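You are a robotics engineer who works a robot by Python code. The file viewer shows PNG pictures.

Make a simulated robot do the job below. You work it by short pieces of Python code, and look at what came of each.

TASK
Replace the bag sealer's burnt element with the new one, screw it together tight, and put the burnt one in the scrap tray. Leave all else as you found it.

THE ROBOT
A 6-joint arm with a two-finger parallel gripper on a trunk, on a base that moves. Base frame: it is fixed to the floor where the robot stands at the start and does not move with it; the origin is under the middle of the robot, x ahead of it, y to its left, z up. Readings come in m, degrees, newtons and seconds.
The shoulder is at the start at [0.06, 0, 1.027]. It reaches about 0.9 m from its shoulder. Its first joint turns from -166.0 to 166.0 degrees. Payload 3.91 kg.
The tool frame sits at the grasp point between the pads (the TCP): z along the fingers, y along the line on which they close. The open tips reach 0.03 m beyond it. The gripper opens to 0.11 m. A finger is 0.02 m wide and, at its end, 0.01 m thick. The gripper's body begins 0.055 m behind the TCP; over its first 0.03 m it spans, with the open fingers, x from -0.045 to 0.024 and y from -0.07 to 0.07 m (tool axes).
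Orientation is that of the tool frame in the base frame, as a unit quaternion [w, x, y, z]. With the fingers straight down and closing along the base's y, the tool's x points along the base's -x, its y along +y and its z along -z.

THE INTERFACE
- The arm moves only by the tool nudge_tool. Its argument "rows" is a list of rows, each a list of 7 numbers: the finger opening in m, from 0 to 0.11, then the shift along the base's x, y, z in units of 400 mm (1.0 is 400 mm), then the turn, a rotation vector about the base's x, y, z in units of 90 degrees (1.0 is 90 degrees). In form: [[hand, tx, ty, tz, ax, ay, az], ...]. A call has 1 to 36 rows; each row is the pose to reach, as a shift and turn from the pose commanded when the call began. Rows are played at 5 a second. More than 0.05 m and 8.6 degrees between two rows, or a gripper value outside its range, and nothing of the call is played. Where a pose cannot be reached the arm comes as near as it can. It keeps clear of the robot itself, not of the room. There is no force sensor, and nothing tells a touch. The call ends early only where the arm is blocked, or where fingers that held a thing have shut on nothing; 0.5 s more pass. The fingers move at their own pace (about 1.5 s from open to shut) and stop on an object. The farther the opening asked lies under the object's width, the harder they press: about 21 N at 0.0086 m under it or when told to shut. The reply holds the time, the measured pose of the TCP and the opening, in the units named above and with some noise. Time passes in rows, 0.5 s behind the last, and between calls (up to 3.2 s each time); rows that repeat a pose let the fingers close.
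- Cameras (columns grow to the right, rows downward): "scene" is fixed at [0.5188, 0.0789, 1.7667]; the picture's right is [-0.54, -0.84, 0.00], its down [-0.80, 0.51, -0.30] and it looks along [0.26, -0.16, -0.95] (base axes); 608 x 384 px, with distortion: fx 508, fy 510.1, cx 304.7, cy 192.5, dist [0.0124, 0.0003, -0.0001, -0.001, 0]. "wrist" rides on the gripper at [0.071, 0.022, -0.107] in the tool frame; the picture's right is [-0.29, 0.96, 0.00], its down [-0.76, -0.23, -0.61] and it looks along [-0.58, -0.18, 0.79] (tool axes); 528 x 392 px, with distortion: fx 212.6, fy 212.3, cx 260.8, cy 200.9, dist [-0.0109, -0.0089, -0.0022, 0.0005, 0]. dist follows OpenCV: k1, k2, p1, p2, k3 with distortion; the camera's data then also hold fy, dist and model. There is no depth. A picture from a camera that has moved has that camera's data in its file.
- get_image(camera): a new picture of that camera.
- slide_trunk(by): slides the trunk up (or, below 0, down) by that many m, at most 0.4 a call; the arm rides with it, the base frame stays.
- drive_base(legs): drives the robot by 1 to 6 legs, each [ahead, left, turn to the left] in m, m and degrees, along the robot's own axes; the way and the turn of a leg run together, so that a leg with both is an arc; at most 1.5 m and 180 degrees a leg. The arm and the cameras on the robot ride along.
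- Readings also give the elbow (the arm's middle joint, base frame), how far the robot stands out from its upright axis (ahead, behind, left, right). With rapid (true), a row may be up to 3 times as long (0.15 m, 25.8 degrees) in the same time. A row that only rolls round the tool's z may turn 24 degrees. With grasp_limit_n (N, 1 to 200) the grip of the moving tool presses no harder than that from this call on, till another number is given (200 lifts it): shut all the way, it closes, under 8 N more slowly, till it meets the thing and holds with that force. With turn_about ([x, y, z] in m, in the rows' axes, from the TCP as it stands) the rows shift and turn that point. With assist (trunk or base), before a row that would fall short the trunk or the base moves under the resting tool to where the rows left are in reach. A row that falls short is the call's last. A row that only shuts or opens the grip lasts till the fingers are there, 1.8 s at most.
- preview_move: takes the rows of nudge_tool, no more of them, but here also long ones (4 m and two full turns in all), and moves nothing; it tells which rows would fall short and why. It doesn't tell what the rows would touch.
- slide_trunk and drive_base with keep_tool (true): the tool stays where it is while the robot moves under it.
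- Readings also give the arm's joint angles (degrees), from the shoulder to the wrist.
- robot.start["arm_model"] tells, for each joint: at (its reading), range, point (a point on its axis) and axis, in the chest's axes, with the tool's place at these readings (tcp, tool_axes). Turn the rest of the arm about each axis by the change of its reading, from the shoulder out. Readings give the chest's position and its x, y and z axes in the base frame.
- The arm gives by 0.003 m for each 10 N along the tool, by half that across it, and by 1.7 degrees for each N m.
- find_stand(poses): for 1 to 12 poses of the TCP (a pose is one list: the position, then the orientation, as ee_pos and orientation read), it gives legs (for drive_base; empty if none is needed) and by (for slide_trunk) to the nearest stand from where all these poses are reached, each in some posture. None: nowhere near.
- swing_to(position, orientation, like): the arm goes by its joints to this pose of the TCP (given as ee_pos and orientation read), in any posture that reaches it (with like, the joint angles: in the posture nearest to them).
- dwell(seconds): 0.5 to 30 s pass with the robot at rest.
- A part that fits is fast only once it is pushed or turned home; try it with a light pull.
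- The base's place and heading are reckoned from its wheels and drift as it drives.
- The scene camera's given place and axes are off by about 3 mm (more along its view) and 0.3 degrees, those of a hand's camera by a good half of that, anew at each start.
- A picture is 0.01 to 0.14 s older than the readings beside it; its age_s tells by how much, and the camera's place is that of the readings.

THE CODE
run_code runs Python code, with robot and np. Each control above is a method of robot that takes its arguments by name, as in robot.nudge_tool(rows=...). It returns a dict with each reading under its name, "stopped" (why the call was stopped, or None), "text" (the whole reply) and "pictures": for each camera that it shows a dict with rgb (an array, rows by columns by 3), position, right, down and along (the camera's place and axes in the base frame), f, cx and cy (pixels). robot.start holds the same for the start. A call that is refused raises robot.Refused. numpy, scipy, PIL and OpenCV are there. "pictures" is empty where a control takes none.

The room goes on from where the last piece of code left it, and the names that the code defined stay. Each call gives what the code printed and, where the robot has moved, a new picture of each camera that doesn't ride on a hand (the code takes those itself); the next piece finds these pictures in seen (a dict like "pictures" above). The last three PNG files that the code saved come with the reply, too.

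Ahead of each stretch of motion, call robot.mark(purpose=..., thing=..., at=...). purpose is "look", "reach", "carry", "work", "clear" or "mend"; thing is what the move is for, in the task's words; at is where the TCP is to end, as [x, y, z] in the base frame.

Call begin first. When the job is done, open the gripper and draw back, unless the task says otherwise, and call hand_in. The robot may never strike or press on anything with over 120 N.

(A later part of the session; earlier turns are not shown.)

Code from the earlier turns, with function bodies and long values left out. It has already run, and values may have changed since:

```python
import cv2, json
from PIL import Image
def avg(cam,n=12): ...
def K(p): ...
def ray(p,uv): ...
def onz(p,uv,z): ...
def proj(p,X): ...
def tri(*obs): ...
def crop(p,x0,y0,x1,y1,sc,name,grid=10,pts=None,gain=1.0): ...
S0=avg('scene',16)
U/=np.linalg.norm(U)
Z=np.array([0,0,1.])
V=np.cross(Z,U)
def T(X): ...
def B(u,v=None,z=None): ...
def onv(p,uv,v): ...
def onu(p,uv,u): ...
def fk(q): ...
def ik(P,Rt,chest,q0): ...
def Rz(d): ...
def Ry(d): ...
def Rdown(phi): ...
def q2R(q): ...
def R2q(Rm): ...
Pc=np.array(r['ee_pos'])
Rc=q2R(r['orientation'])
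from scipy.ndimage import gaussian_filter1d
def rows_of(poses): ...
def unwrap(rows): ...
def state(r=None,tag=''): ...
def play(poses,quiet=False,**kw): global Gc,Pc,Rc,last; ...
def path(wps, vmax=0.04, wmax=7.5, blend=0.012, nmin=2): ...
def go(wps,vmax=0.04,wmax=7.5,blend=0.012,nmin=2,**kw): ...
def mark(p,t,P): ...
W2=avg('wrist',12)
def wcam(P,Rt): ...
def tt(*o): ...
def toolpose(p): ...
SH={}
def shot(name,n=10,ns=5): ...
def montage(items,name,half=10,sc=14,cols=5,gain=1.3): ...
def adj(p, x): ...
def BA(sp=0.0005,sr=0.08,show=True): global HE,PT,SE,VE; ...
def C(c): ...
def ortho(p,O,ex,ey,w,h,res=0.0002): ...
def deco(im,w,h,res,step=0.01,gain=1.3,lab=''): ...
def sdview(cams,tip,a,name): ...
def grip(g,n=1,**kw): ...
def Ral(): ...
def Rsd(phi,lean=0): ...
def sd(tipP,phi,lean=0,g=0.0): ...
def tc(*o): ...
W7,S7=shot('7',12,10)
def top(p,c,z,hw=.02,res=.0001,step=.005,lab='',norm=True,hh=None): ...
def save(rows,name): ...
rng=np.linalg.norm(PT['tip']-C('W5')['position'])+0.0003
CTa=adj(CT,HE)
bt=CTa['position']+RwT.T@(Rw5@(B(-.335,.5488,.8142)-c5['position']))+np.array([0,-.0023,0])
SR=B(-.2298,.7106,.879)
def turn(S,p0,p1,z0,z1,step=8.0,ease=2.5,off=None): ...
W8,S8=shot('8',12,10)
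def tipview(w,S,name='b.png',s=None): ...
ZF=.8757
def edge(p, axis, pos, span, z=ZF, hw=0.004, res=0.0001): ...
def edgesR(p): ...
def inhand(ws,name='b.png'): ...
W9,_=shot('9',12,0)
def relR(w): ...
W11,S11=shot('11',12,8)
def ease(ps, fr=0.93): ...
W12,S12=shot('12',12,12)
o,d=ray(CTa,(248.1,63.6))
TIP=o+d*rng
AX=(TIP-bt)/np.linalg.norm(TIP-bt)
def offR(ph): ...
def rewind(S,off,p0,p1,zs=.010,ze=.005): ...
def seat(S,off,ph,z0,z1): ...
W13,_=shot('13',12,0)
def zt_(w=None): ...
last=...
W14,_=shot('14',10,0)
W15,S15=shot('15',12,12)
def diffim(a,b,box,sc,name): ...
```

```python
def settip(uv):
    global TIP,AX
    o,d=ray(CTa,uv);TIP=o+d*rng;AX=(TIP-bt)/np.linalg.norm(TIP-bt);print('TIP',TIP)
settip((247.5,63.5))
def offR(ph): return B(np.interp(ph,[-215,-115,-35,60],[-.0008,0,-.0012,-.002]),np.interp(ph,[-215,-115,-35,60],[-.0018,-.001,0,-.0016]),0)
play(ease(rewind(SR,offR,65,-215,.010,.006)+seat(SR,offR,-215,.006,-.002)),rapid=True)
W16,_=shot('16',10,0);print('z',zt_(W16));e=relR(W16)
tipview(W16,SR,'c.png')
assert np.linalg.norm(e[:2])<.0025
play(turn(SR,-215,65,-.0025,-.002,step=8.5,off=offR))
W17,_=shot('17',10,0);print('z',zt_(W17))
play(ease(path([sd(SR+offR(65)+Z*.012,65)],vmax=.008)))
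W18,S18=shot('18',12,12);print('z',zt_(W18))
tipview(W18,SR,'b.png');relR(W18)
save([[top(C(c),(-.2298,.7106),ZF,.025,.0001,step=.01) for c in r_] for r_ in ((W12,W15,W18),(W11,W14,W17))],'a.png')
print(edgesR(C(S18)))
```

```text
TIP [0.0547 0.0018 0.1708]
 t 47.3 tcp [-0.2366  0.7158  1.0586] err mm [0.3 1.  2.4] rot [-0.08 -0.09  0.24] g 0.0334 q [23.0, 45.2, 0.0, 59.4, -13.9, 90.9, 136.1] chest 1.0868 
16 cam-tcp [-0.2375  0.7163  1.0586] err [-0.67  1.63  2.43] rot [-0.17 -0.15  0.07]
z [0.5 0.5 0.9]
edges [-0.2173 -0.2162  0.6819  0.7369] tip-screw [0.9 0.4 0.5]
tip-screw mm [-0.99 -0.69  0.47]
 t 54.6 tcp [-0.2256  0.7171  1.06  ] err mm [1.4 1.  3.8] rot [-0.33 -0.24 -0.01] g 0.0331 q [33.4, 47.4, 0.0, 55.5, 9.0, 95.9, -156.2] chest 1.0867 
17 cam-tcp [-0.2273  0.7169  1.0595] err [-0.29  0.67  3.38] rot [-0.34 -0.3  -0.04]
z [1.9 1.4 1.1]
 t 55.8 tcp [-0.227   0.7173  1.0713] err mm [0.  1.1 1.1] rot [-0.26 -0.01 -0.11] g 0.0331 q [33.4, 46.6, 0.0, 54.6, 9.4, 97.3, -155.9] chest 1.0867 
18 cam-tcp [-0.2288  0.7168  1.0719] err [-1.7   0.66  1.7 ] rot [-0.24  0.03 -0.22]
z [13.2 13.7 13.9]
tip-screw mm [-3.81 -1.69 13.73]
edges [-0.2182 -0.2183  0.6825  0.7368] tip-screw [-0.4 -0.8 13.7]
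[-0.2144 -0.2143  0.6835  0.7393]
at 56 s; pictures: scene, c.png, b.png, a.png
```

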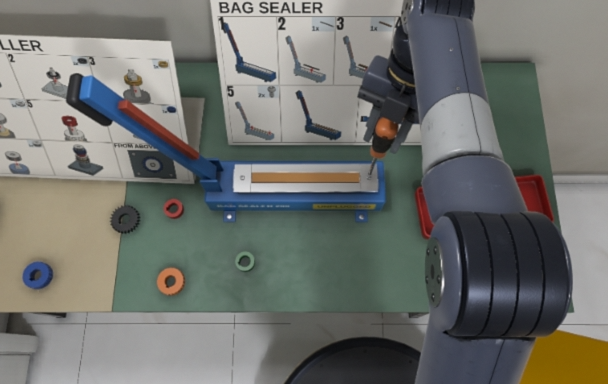

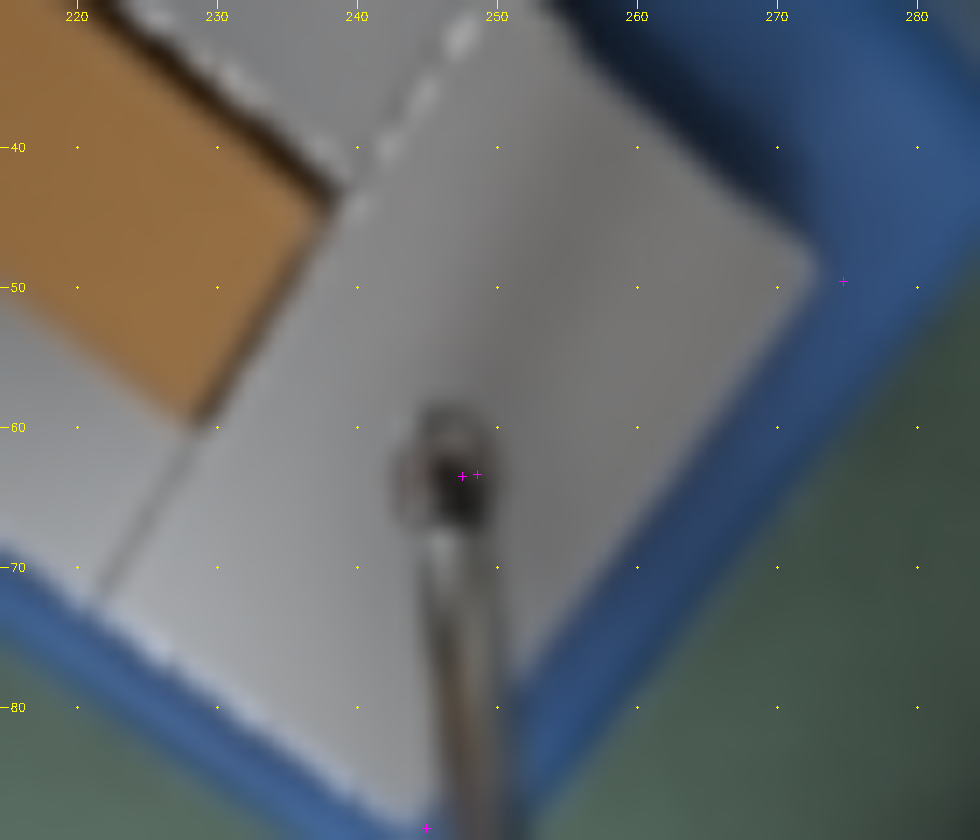

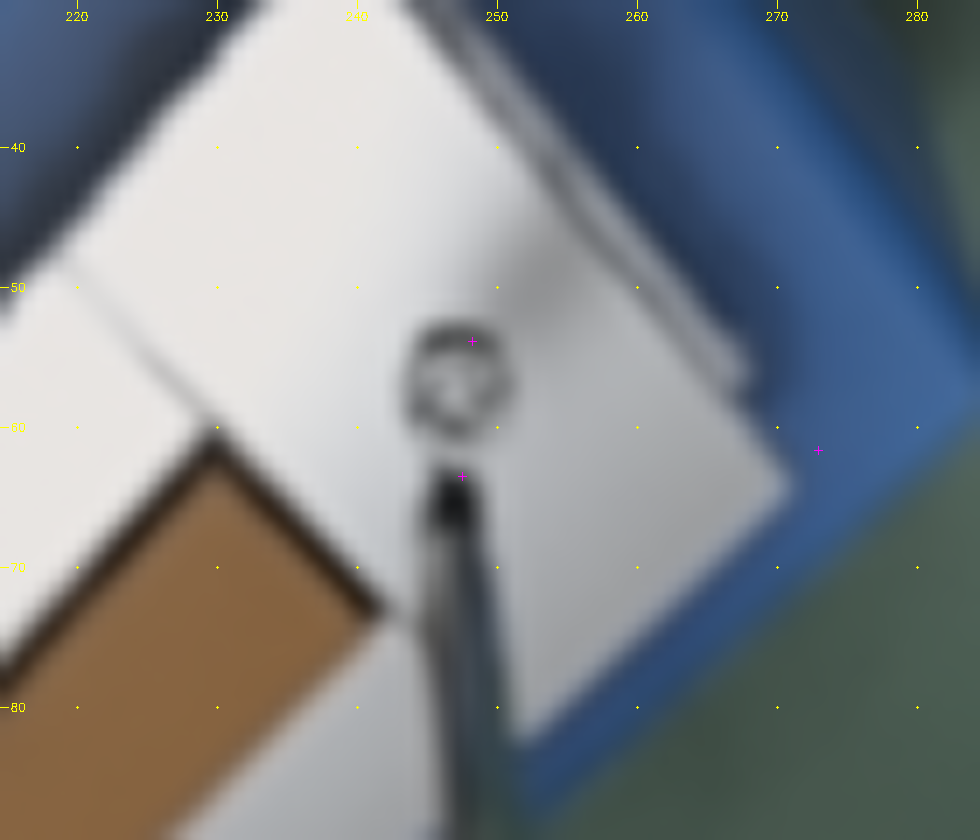

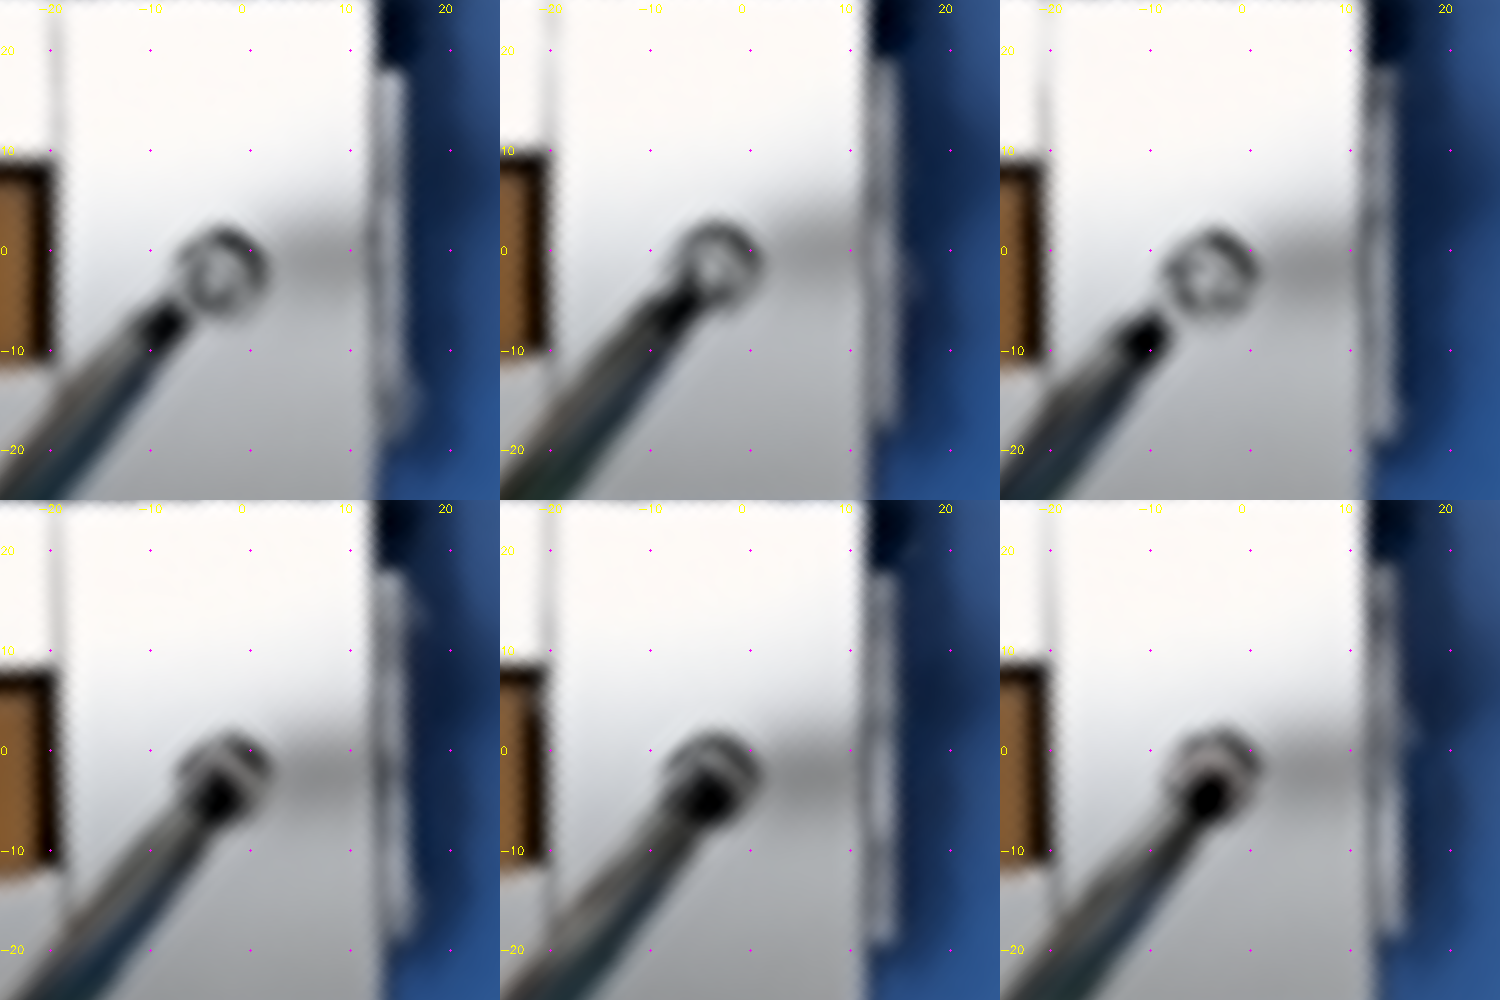

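```python
def scr(w,S=(-.2298,.7106)):
    c=C(w);e=edgesR(c);cu,cv_=e[:2].mean()+.2148+S[0],e[2:].mean()
    im=ortho(c,B(cu,cv_,ZF),U,V,(-.008,.008),(-.008,.008),.00004)
    return deco(im,(-.008,.008),(-.008,.008),.00004,.002,1.15)
save([[scr(w) for w in (W7,W12,W15,W18)],[scr(w) for w in (W8,W9,W13,W16)],[scr(w) for w in (W2,W11,W14,W17)]],'a.png')
inhand([W7,W12,W15,W18])
```

```text
at 56 s; pictures: a.png, b.png
```

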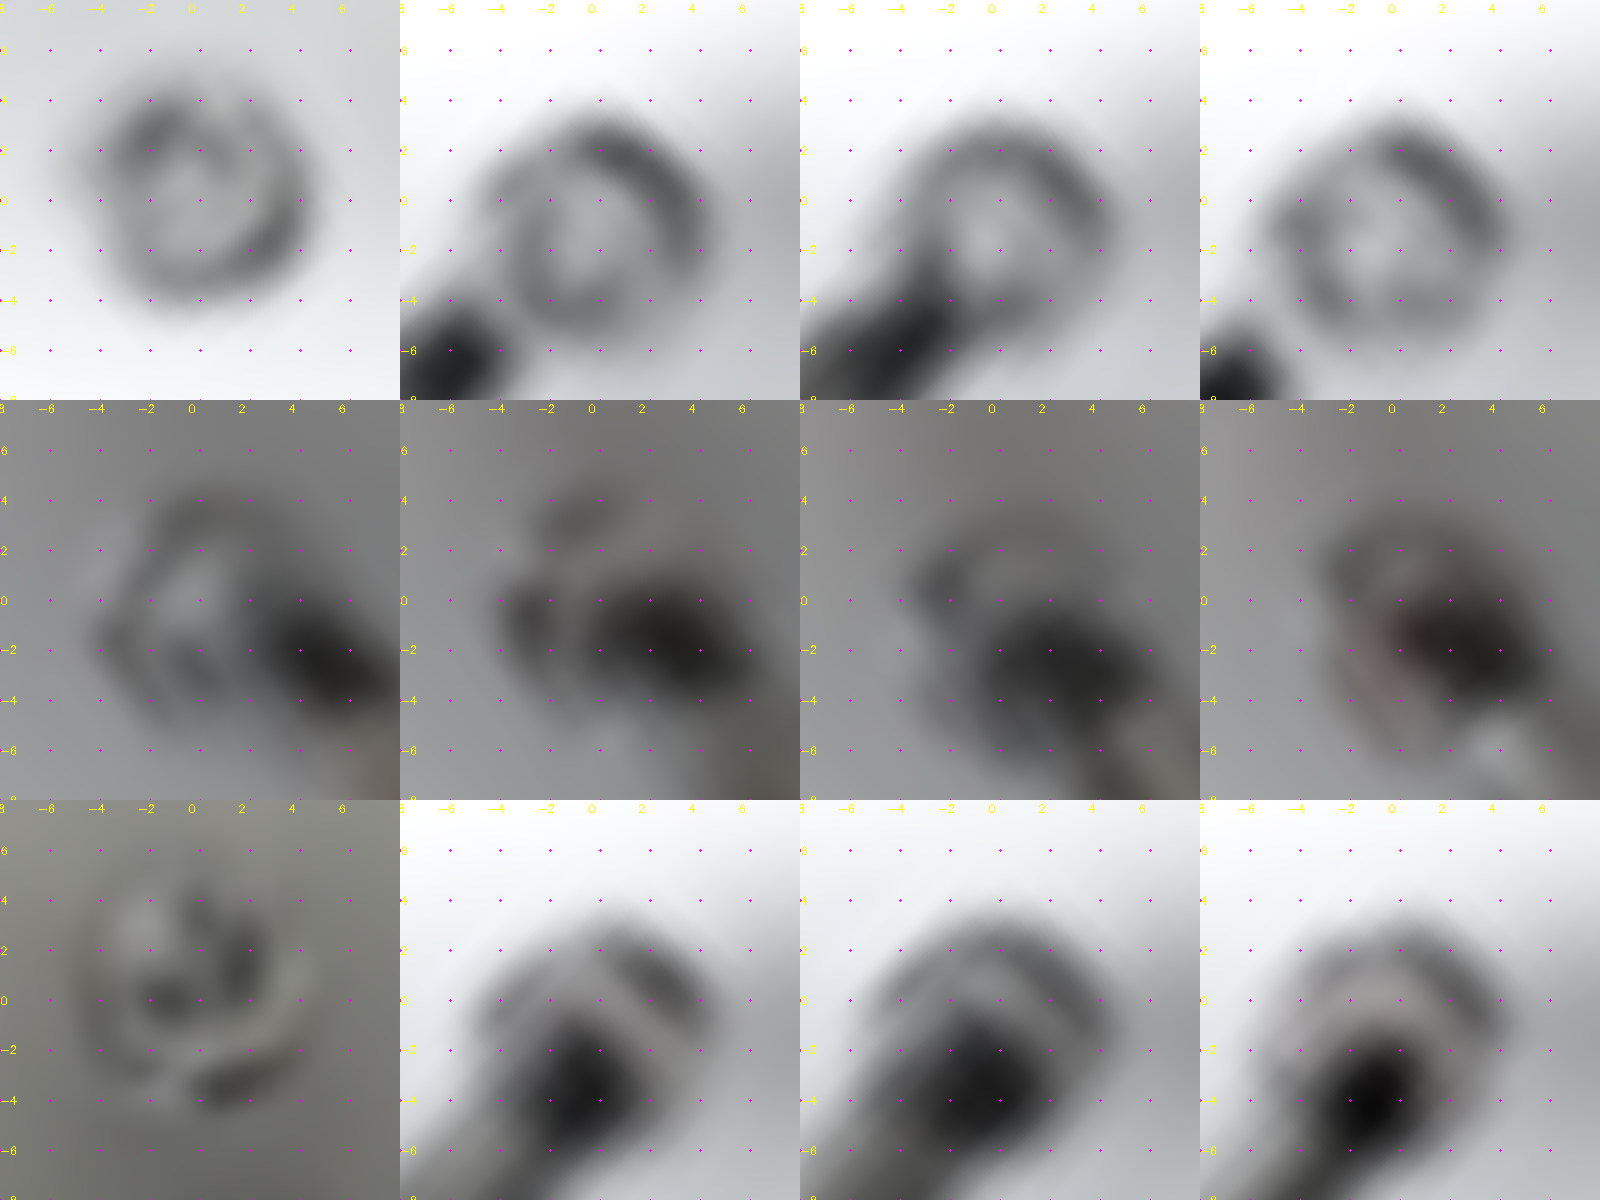

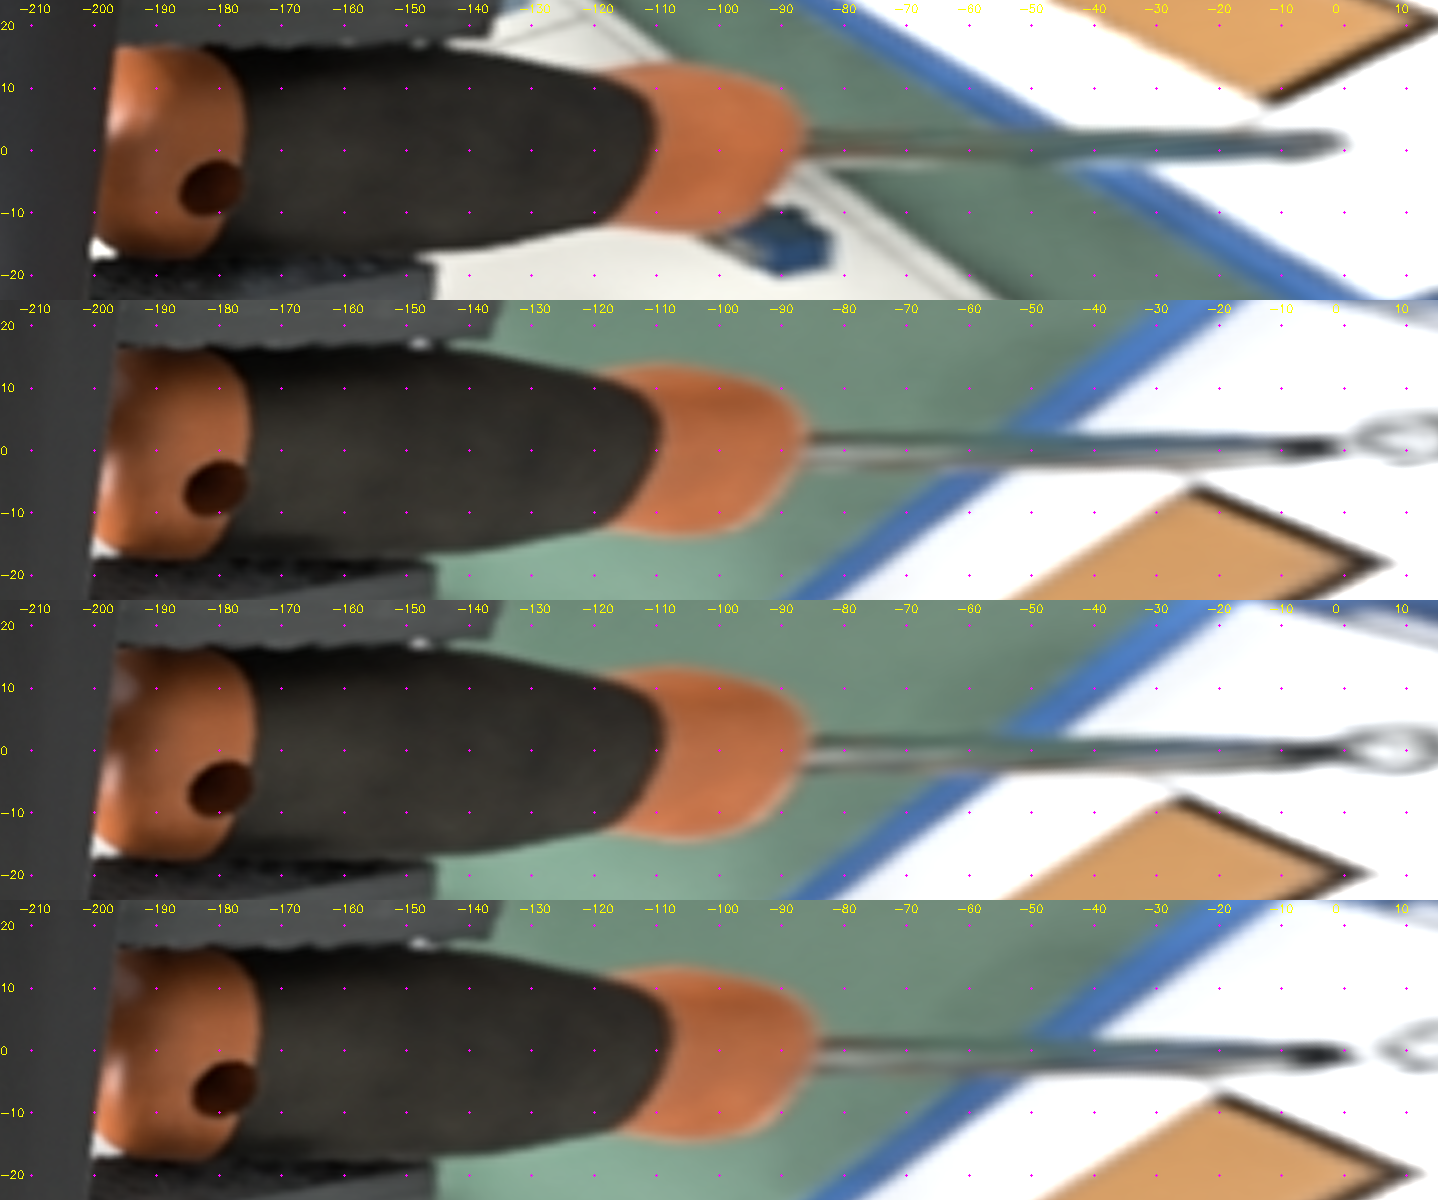

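```python
def handfeat(w):
    im=w['rgb'];red=im[...,0]-im[...,2]
    # hole: dark blob in the orange cap; collar edges along the shaft line
    p=dict(CTa);p['rgb']=im
    T0=np.array([0.0546,0.003,0.1709]);A0=np.array([0.3494,0.0225,0.9367])
    n=np.cross(A0,p['position']-T0);n/=np.linalg.norm(n)
    o=ortho(p,T0,A0,n,(-.2,.01),(-.02,.02),.0001);lum=o.sum(2)+1;ch=(o[...,0]-o[...,2])/lum
    def ed(s0,y0,y1,hw=.007):
        a=ch[int((.02-y1)/1e-4):int((.02-y0)/1e-4),int((s0-hw+.2)/1e-4):int((s0+hw+.2)/1e-4)].mean(0)
        g=np.abs(np.gradient(gaussian_filter1d(a,3)));wt=np.clip(g-.5*g.max(),0,None);return (s0-hw+1e-4*(wt*np.arange(len(g))).sum()/wt.sum())*1000
    sub=o[...,0][200:330,110:290];c2=ch[200:330,110:290]
    m=(sub<0.62*np.percentile(sub,85))&(c2>.25);m=cv2.morphologyEx(m.astype(np.uint8),cv2.MORPH_OPEN,np.ones((25,25),np.uint8))
    ys,xs=np.nonzero(m);hole=((xs.mean()+110)*.1-200,20-(ys.mean()+200)*.1) if len(xs) else (0,0)
    a=ch[:,960:1020].mean(1);wt=(a>0.5*a.max());cy=20-.1*np.nonzero(wt)[0].mean()
    return np.array([hole[0],hole[1],ed(-.175,.002,.008),ed(-.109,-.002,.003),ed(-.085,-.002,.003),cy]).round(1)
for k,h in SH.items():
    if k not in('4','5'): print(k,h['r']['time'],handfeat(h['w']),h['r']['gripper_width'])
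```

```text
6 12.6 [-181.4   -6.3 -175.1 -112.2  -86.5   -0.6] 0.033
7 16.4 [-181.3   -6.3 -174.9 -112.2  -86.8   -0.6] 0.033
8 19.0 [-181.1   -6.4 -174.7 -111.4  -86.7    3.8] 0.033
9 20.2 [-181.1   -6.4 -174.7 -111.4  -86.5    3.9] 0.0334
10 23.8 [-180.9   -6.4 -174.4 -111.6  -86.6   -1.2] 0.0334
11 28.8 [-180.7   -6.3 -174.1 -111.5  -86.7   -0.9] 0.0334
11b 28.8 [-180.7   -6.3 -174.1 -111.5  -86.7   -0.9] 0.0334
12 30.2 [-180.7   -6.4 -174.1 -111.5  -87.    -0.9] 0.0334
13 34.2 [-180.3   -6.4 -173.7 -110.7  -85.8    3.6] 0.0334
14 41.7 [-179.9   -6.4 -173.2 -110.8  -86.2   -1.2] 0.0334
15 43.1 [-179.9   -6.4 -173.2 -110.8  -86.3   -1.2] 0.0334
16 47.3 [-179.4   -6.5 -172.8 -109.8  -85.     3.3] 0.0334
17 54.6 [-179.2   -6.4 -172.5 -109.6  -84.8   -1.4] 0.0331
18 55.8 [-179.3   -6.4 -172.5 -109.6  -85.    -1.4] 0.0331
at 56 s; pictures: none, as the robot has not moved
```

```python
rng0=rng;bt0=bt.copy()
def darktip(w):
    g=w['rgb'][58:72,240:256].mean(2);wt=np.clip(g.min()+25-g,0,None);ys,xs=np.mgrid[58:72,240:256]
    return np.array([(wt*xs).sum(),(wt*ys).sum()])/wt.sum()
print([darktip(w).round(2) for w in (W12,W15,W18)])
def retip(w):
    global rng,bt
    cr=(handfeat(w)[2]+175.1)/1.2/1000
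    rng=rng0+cr*.93;bt=bt0+AX*cr
    uv=darktip(w)+np.array([-.25,-2.4]);print('creep',round(cr*1000,1),'uv',uv.round(1));settip(uv)
retip(W18)
def strokeR(zs,name,p0=-240):
    z0=T(Pc+Rc@TIP)[2]-.879
    play(ease(rewind(SR,offR,65,p0,z0,zs+.008)+seat(SR,offR,p0,zs+.008,zs)),rapid=True,quiet=True)
    a,_=shot(name+'a',8,0);print('z',zt_(a));e=relR(a)
    tipview(a,SR,'c.png')
    assert np.linalg.norm(e[:2])<.003
    play(turn(SR,p0,65,zs,zs+.0005,step=9.5,off=offR),rapid=True,quiet=True)
    b,_=shot(name+'b',8,0);print('z',zt_(b))
    play(ease(path([sd(SR+offR(65)+Z*(zs+.015),65)],vmax=.008)),quiet=True)
    c,sc=shot(name+'c',12,8);print('z',zt_(c));relR(c);print(edgesR(C(sc)))
    return a,b,c
a4,b4,c4=strokeR(-.003,'r4')
tipview(c4,SR,'b.png')
save([[scr(w) for w in (W12,W15,W18,c4)],[scr(w) for w in (W9,W13,W16,a4)],[scr(w) for w in (W11,W14,W17,b4)]],'a.png');print(handfeat(c4))
```

```text
[array([248.23,  66.12]), array([247.47,  66.09]), array([246.99,  65.74])]
creep 2.2 uv [246.7  63.3]
TIP [0.055  0.0009 0.1728]
r4a cam-tcp [-0.2342  0.7179  1.06  ] err [-0.5   1.02  2.89] rot [-0.57 -0.1   0.15]
z [ 0.8 -0.   0.9]
edges [-0.2169 -0.2169  0.6824  0.737 ] tip-screw [ 1.2 -1.8 -0. ]
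tip-screw mm [-0.96 -2.56 -0.02]
r4b cam-tcp [-0.2265  0.7165  1.06  ] err [0.41 0.27 2.42] rot [-0.21 -0.01  0.04]
z [ 0.  -0.1  0.9]
r4c cam-tcp [-0.2272  0.7168  1.0736] err [-0.25  0.61  1.54] rot [ 0.04 -0.03 -0.07]
z [13.4 13.5 14.3]
edges [-0.2177 -0.2177  0.6827  0.737 ] tip-screw [ 0.7 -0.2 13.5]
[-0.2144 -0.2185  0.6835  0.7392]
tip-screw mm [-2.17 -0.87 13.53]
[-178.2   -6.5 -171.3 -108.8  -84.3   -1.8]
at 69 s; pictures: scene, c.png, b.png, a.png
```

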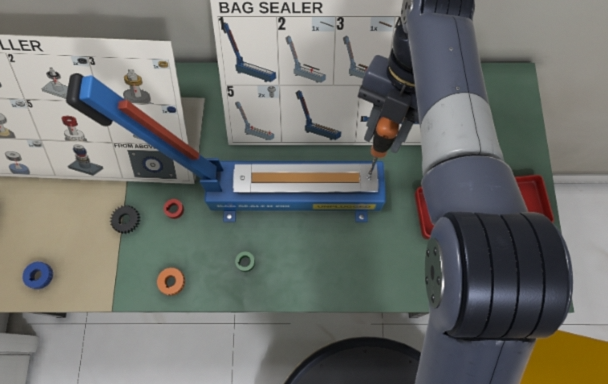

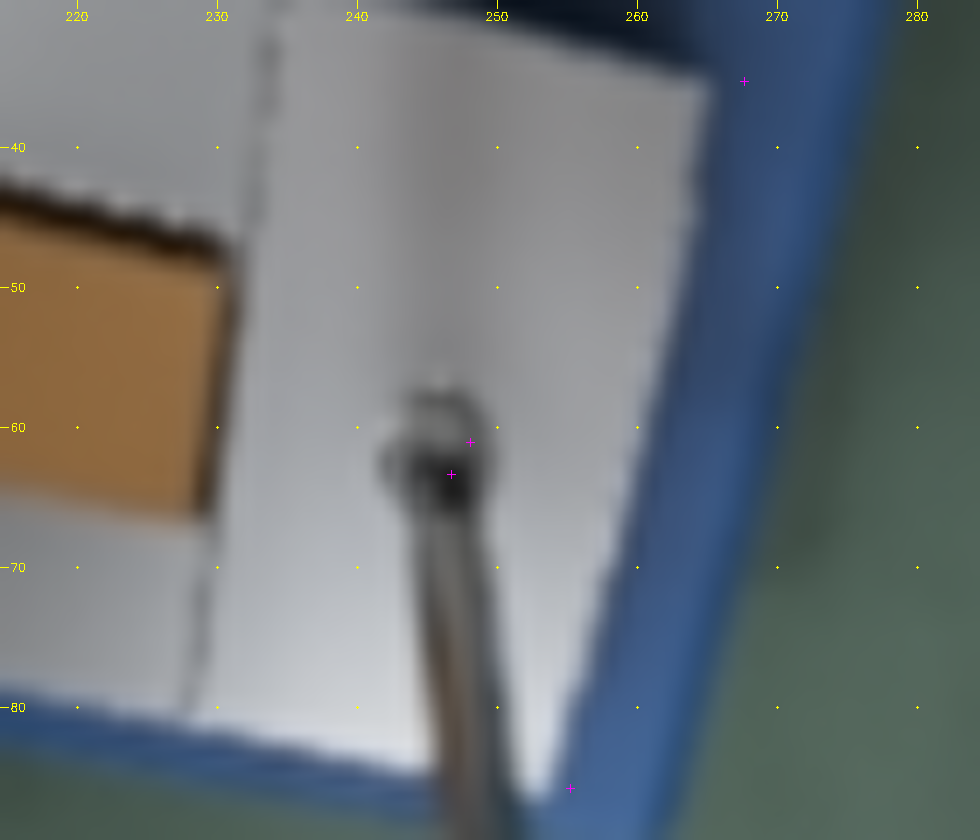

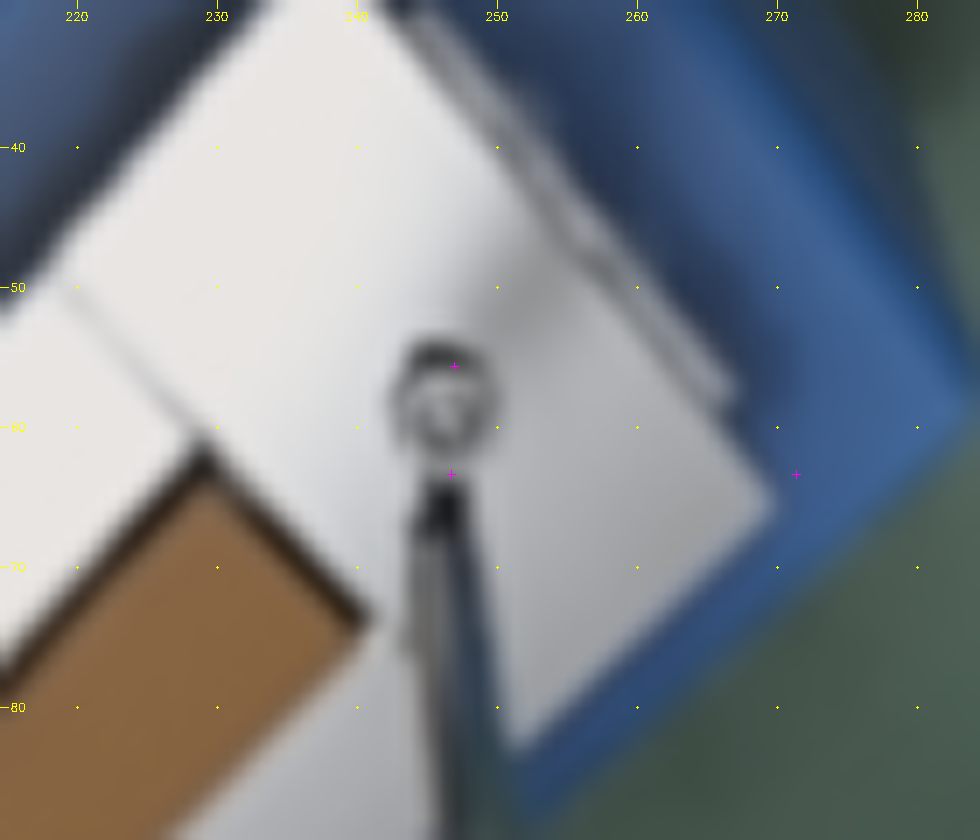

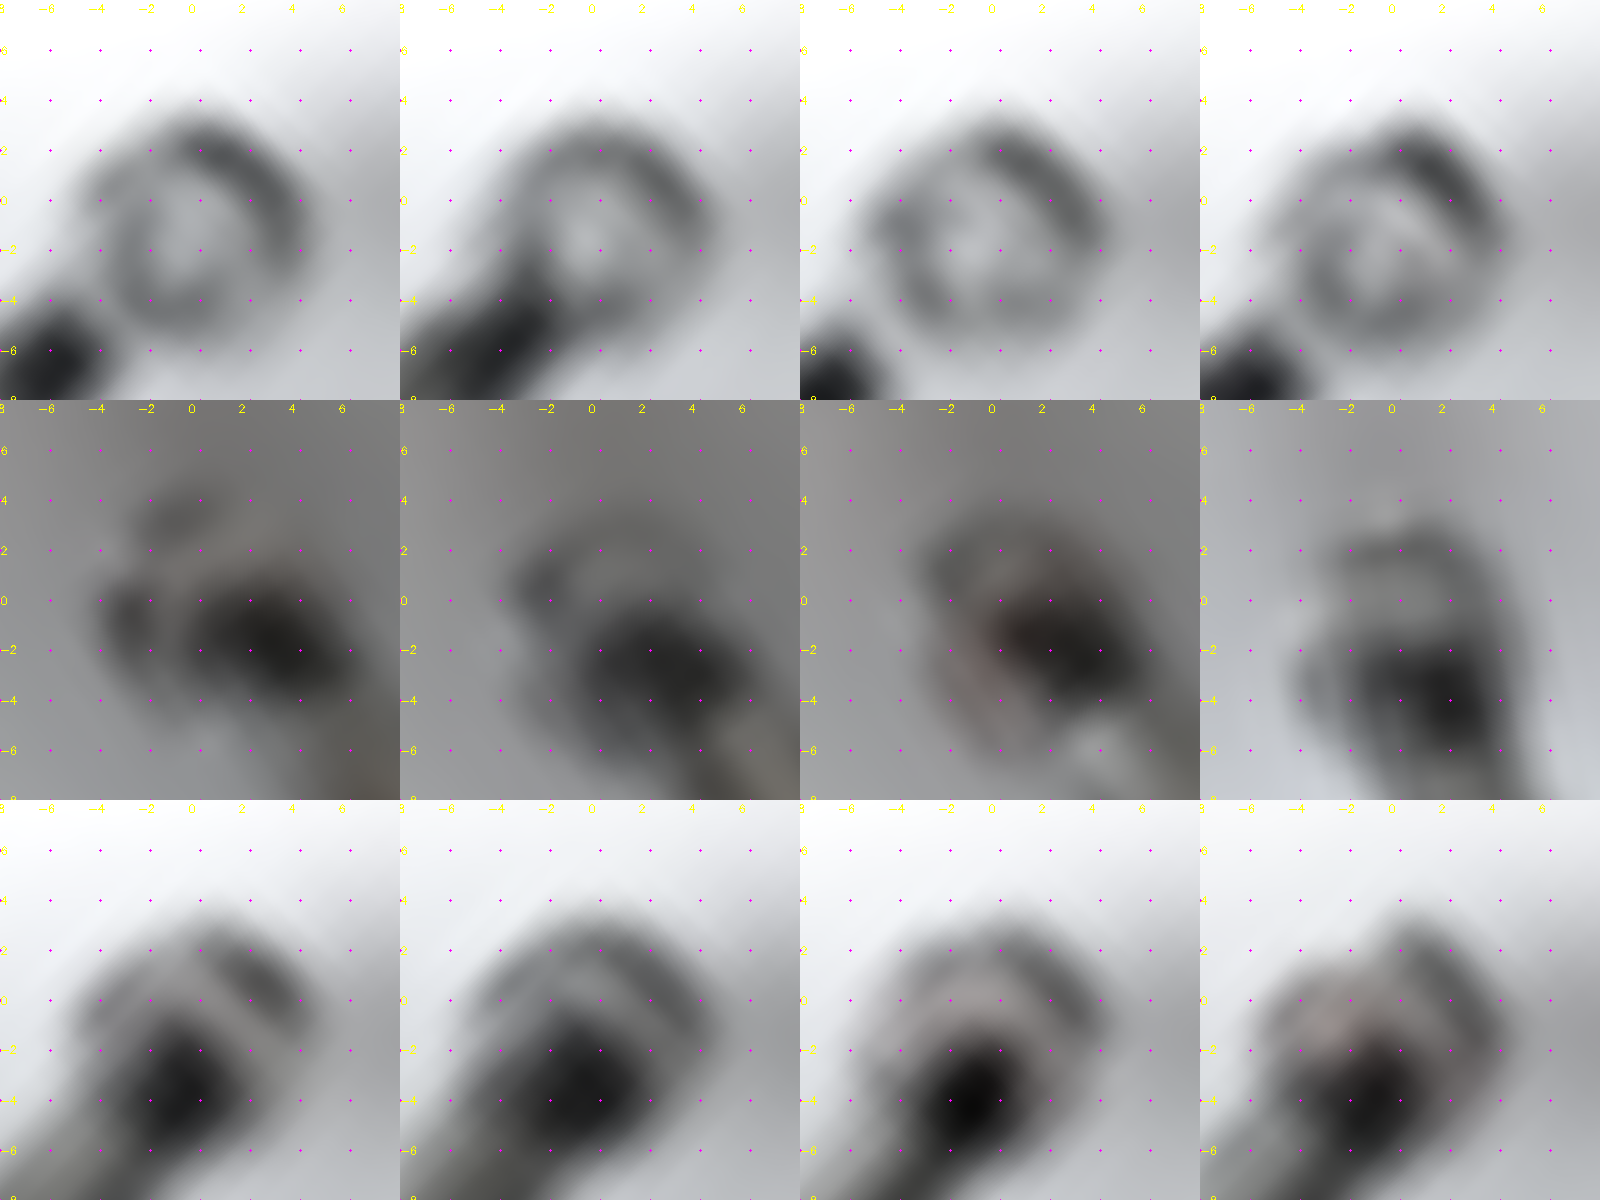

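```python
retip(c4)
def offR(ph): return B(np.interp(ph,[-240,-215,-115,-35,60],[-.0015,-.001,0,-.0012,-.002]),np.interp(ph,[-240,-215,-115,-35,60],[-.001,-.0016,-.001,0,-.0016]),0)
a5,b5,c5=strokeR(-.0045,'r5')
tipview(c5,SR,'b.png')
save([[scr(w) for w in (W12,W18,c4,c5)],[scr(w) for w in (W9,W16,a4,a5)],[scr(w) for w in (W11,W17,b4,b5)]],'a.png')
for w in (a4,b4,c4,a5,b5,c5): print(handfeat(w))
```

```text
creep 3.2 uv [246.2  63.8]
TIP [0.0547 0.0001 0.1736]
r5a cam-tcp [-0.2356  0.718   1.0643] err [-1.21  0.21  8.  ] rot [ 0.02 -0.01 -0.11]
z [3.3 3.5 2.7]
edges [-0.2157 -0.2158  0.6808  0.7358] tip-screw [-1.8  1.5  3.5]
tip-screw mm [-2.69 -0.73  3.5 ]
r5b cam-tcp [-0.2277  0.7165  1.0637] err [-0.88  0.29  6.86] rot [ 0.04 -0.1  -0.11]
z [3.6 2.8 4.2]
r5c cam-tcp [-0.2269  0.7168  1.0714] err [-0.09  0.62  0.04] rot [-0.06 -0.25 -0.03]
z [11.7 10.5 12.4]
edges [-0.2169 -0.2168  0.6834  0.7374] tip-screw [ 0.8 -1.1 10.5]
[-0.2143 -0.2181  0.6835  0.7392]
tip-screw mm [-1.29 -1.18 10.53]
[-178.7   -6.5 -172.  -108.5  -83.8   -1.6]
[-178.1   -6.5 -171.3 -108.8  -84.2   -1.8]
[-178.2   -6.5 -171.3 -108.8  -84.3   -1.8]
[-177.7   -6.6 -171.  -107.8  -83.5   -2. ]
[-177.6   -6.5 -170.8 -107.4  -82.3   -2.1]
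[-177.7   -6.5 -170.8 -107.4  -82.5   -2. ]
at 81 s; pictures: scene, c.png, b.png, a.png
```

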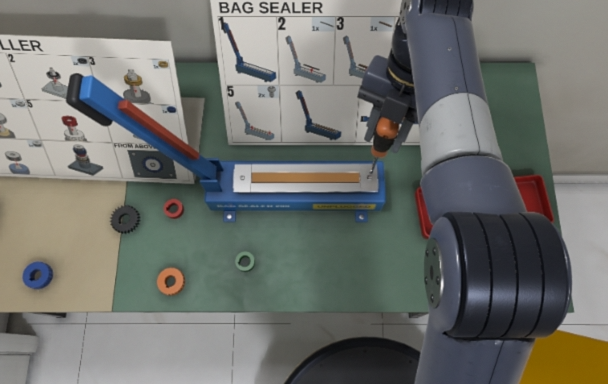

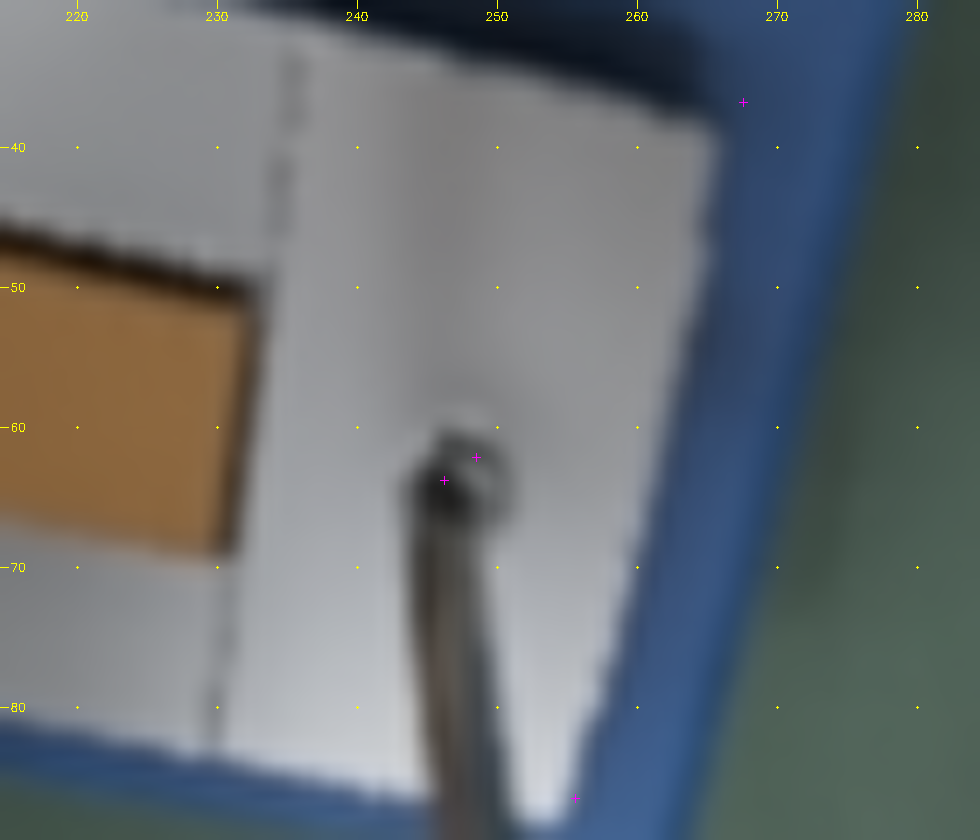

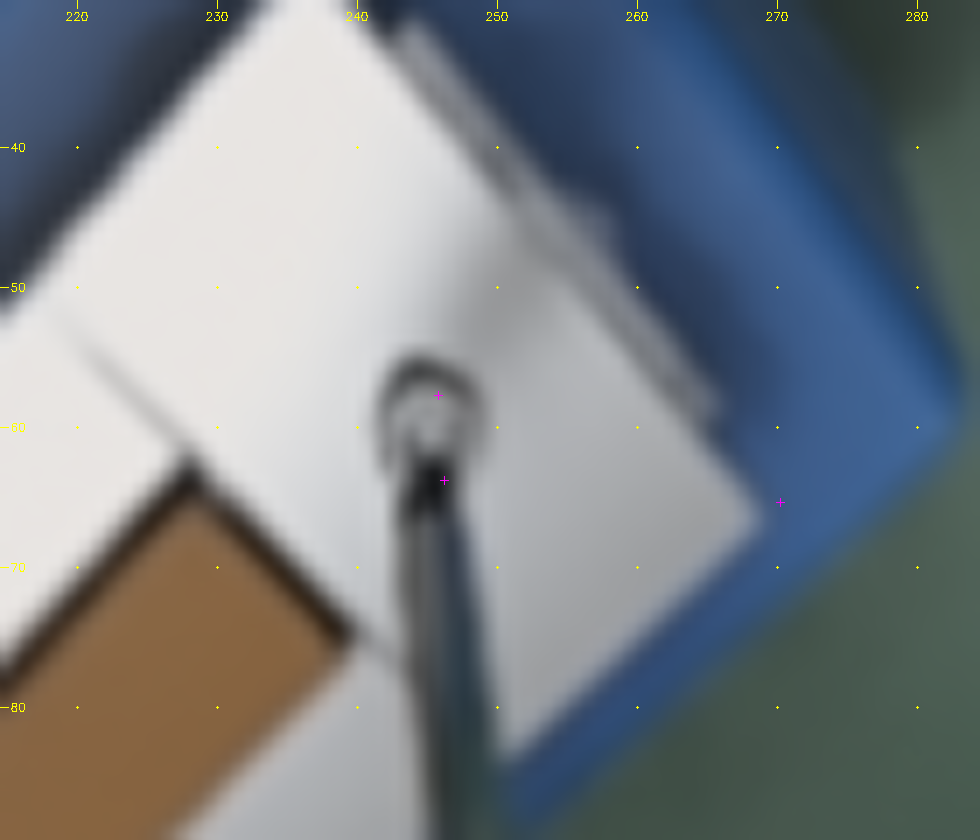

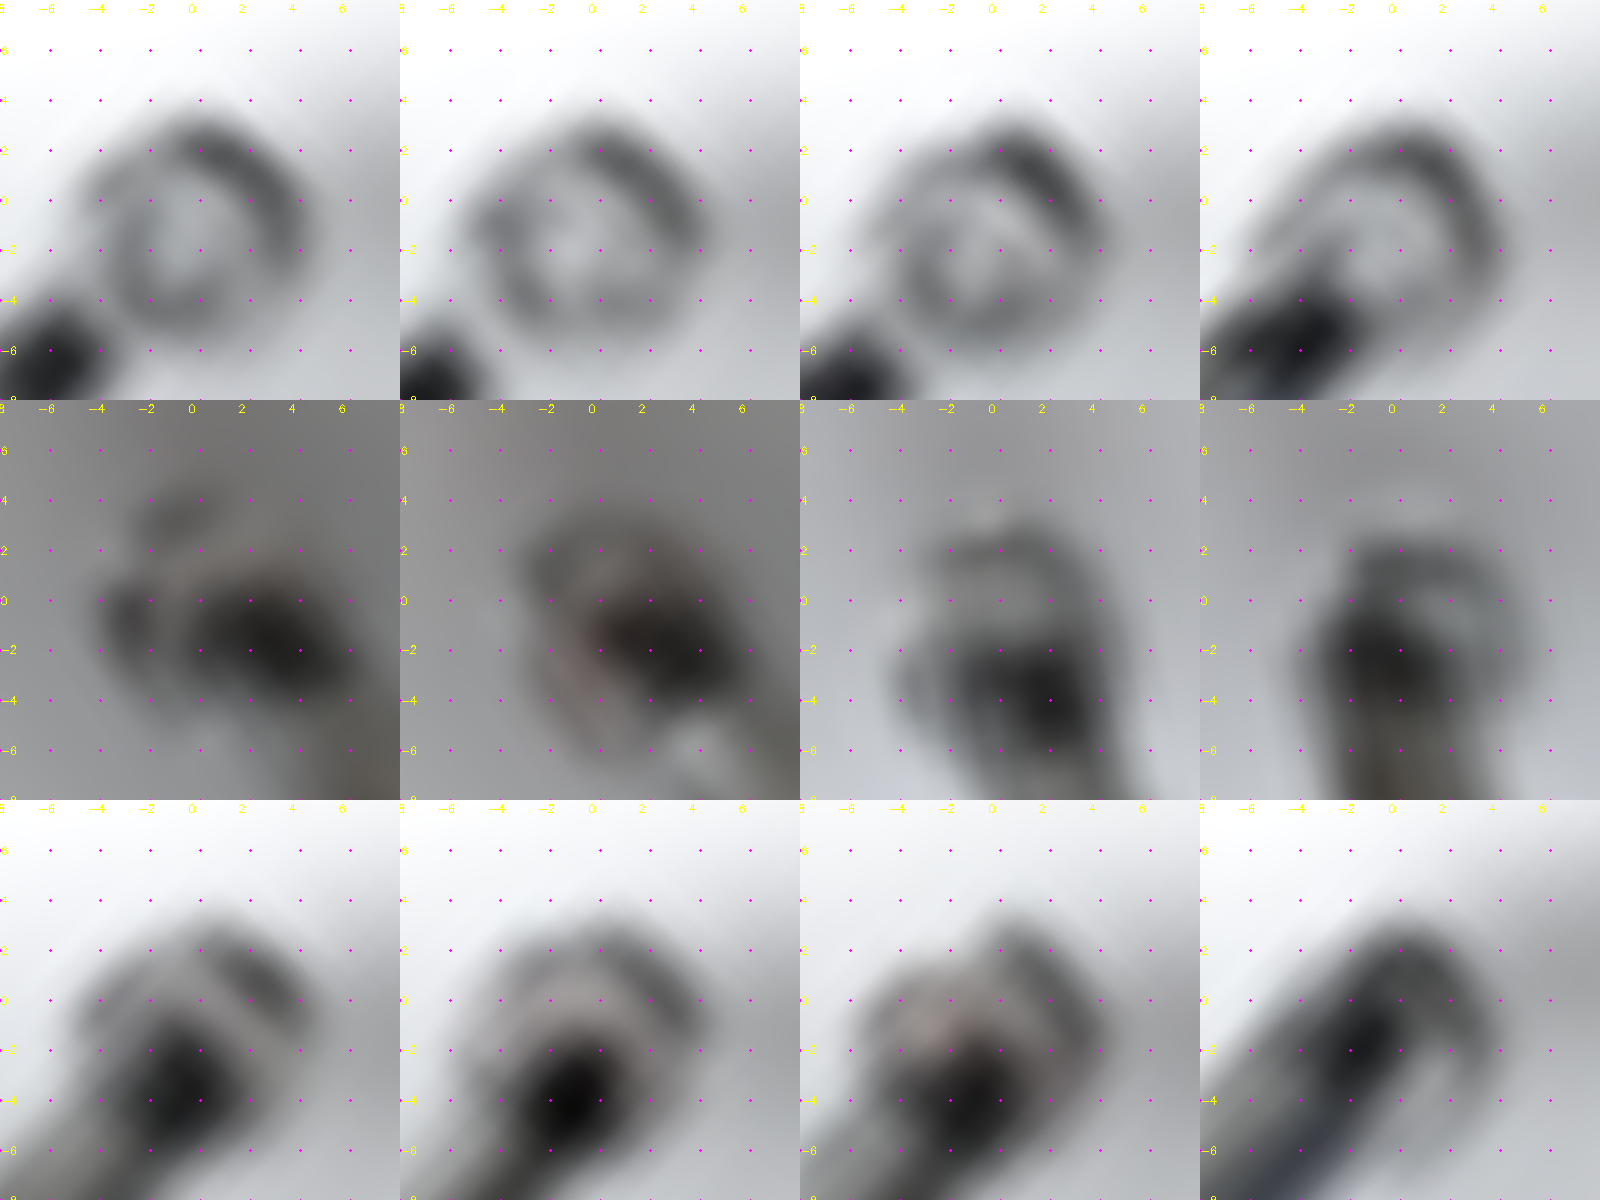

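```python
retip(c5)
def hoverR(p0,zh,name,pfrom=65):
    z0=T(Pc+Rc@TIP)[2]-.879
    play(ease(rewind(SR,offR,pfrom,p0,max(z0,zh+.004),zh),.8),rapid=True,quiet=True)
    a,_=shot(name+'h',8,0);print('z',zt_(a));e=relR(a);return a,e
mark('mend','right screw',sd(SR,-230)[0])
h6,e=hoverR(-230,.0055,'r6')
tipview(h6,SR,'b.png');save([[scr(w) for w in (W8,a4,a5,h6)]],'a.png');print(darktip(h6),darktip(a4),darktip(a5),darktip(W16))
```

```text
creep 3.6 uv [245.2  62. ]
TIP [ 0.0567 -0.0005  0.1741]
r6h cam-tcp [-0.2383  0.7155  1.0688] err [-2.97 -1.3   1.48] rot [-0.28 -0.15  0.12]
z [6.4 7.  6.7]
edges [-0.217  -0.2173  0.6805  0.735 ] tip-screw [-1.4 -0.6  7. ]
tip-screw mm [-3.76 -3.42  7.03]
[245.3312  63.1647] [246.6214  63.9577] [246.0826  65.2787] [247.3119  64.6497]
at 85 s; pictures: scene, b.png, a.png
```

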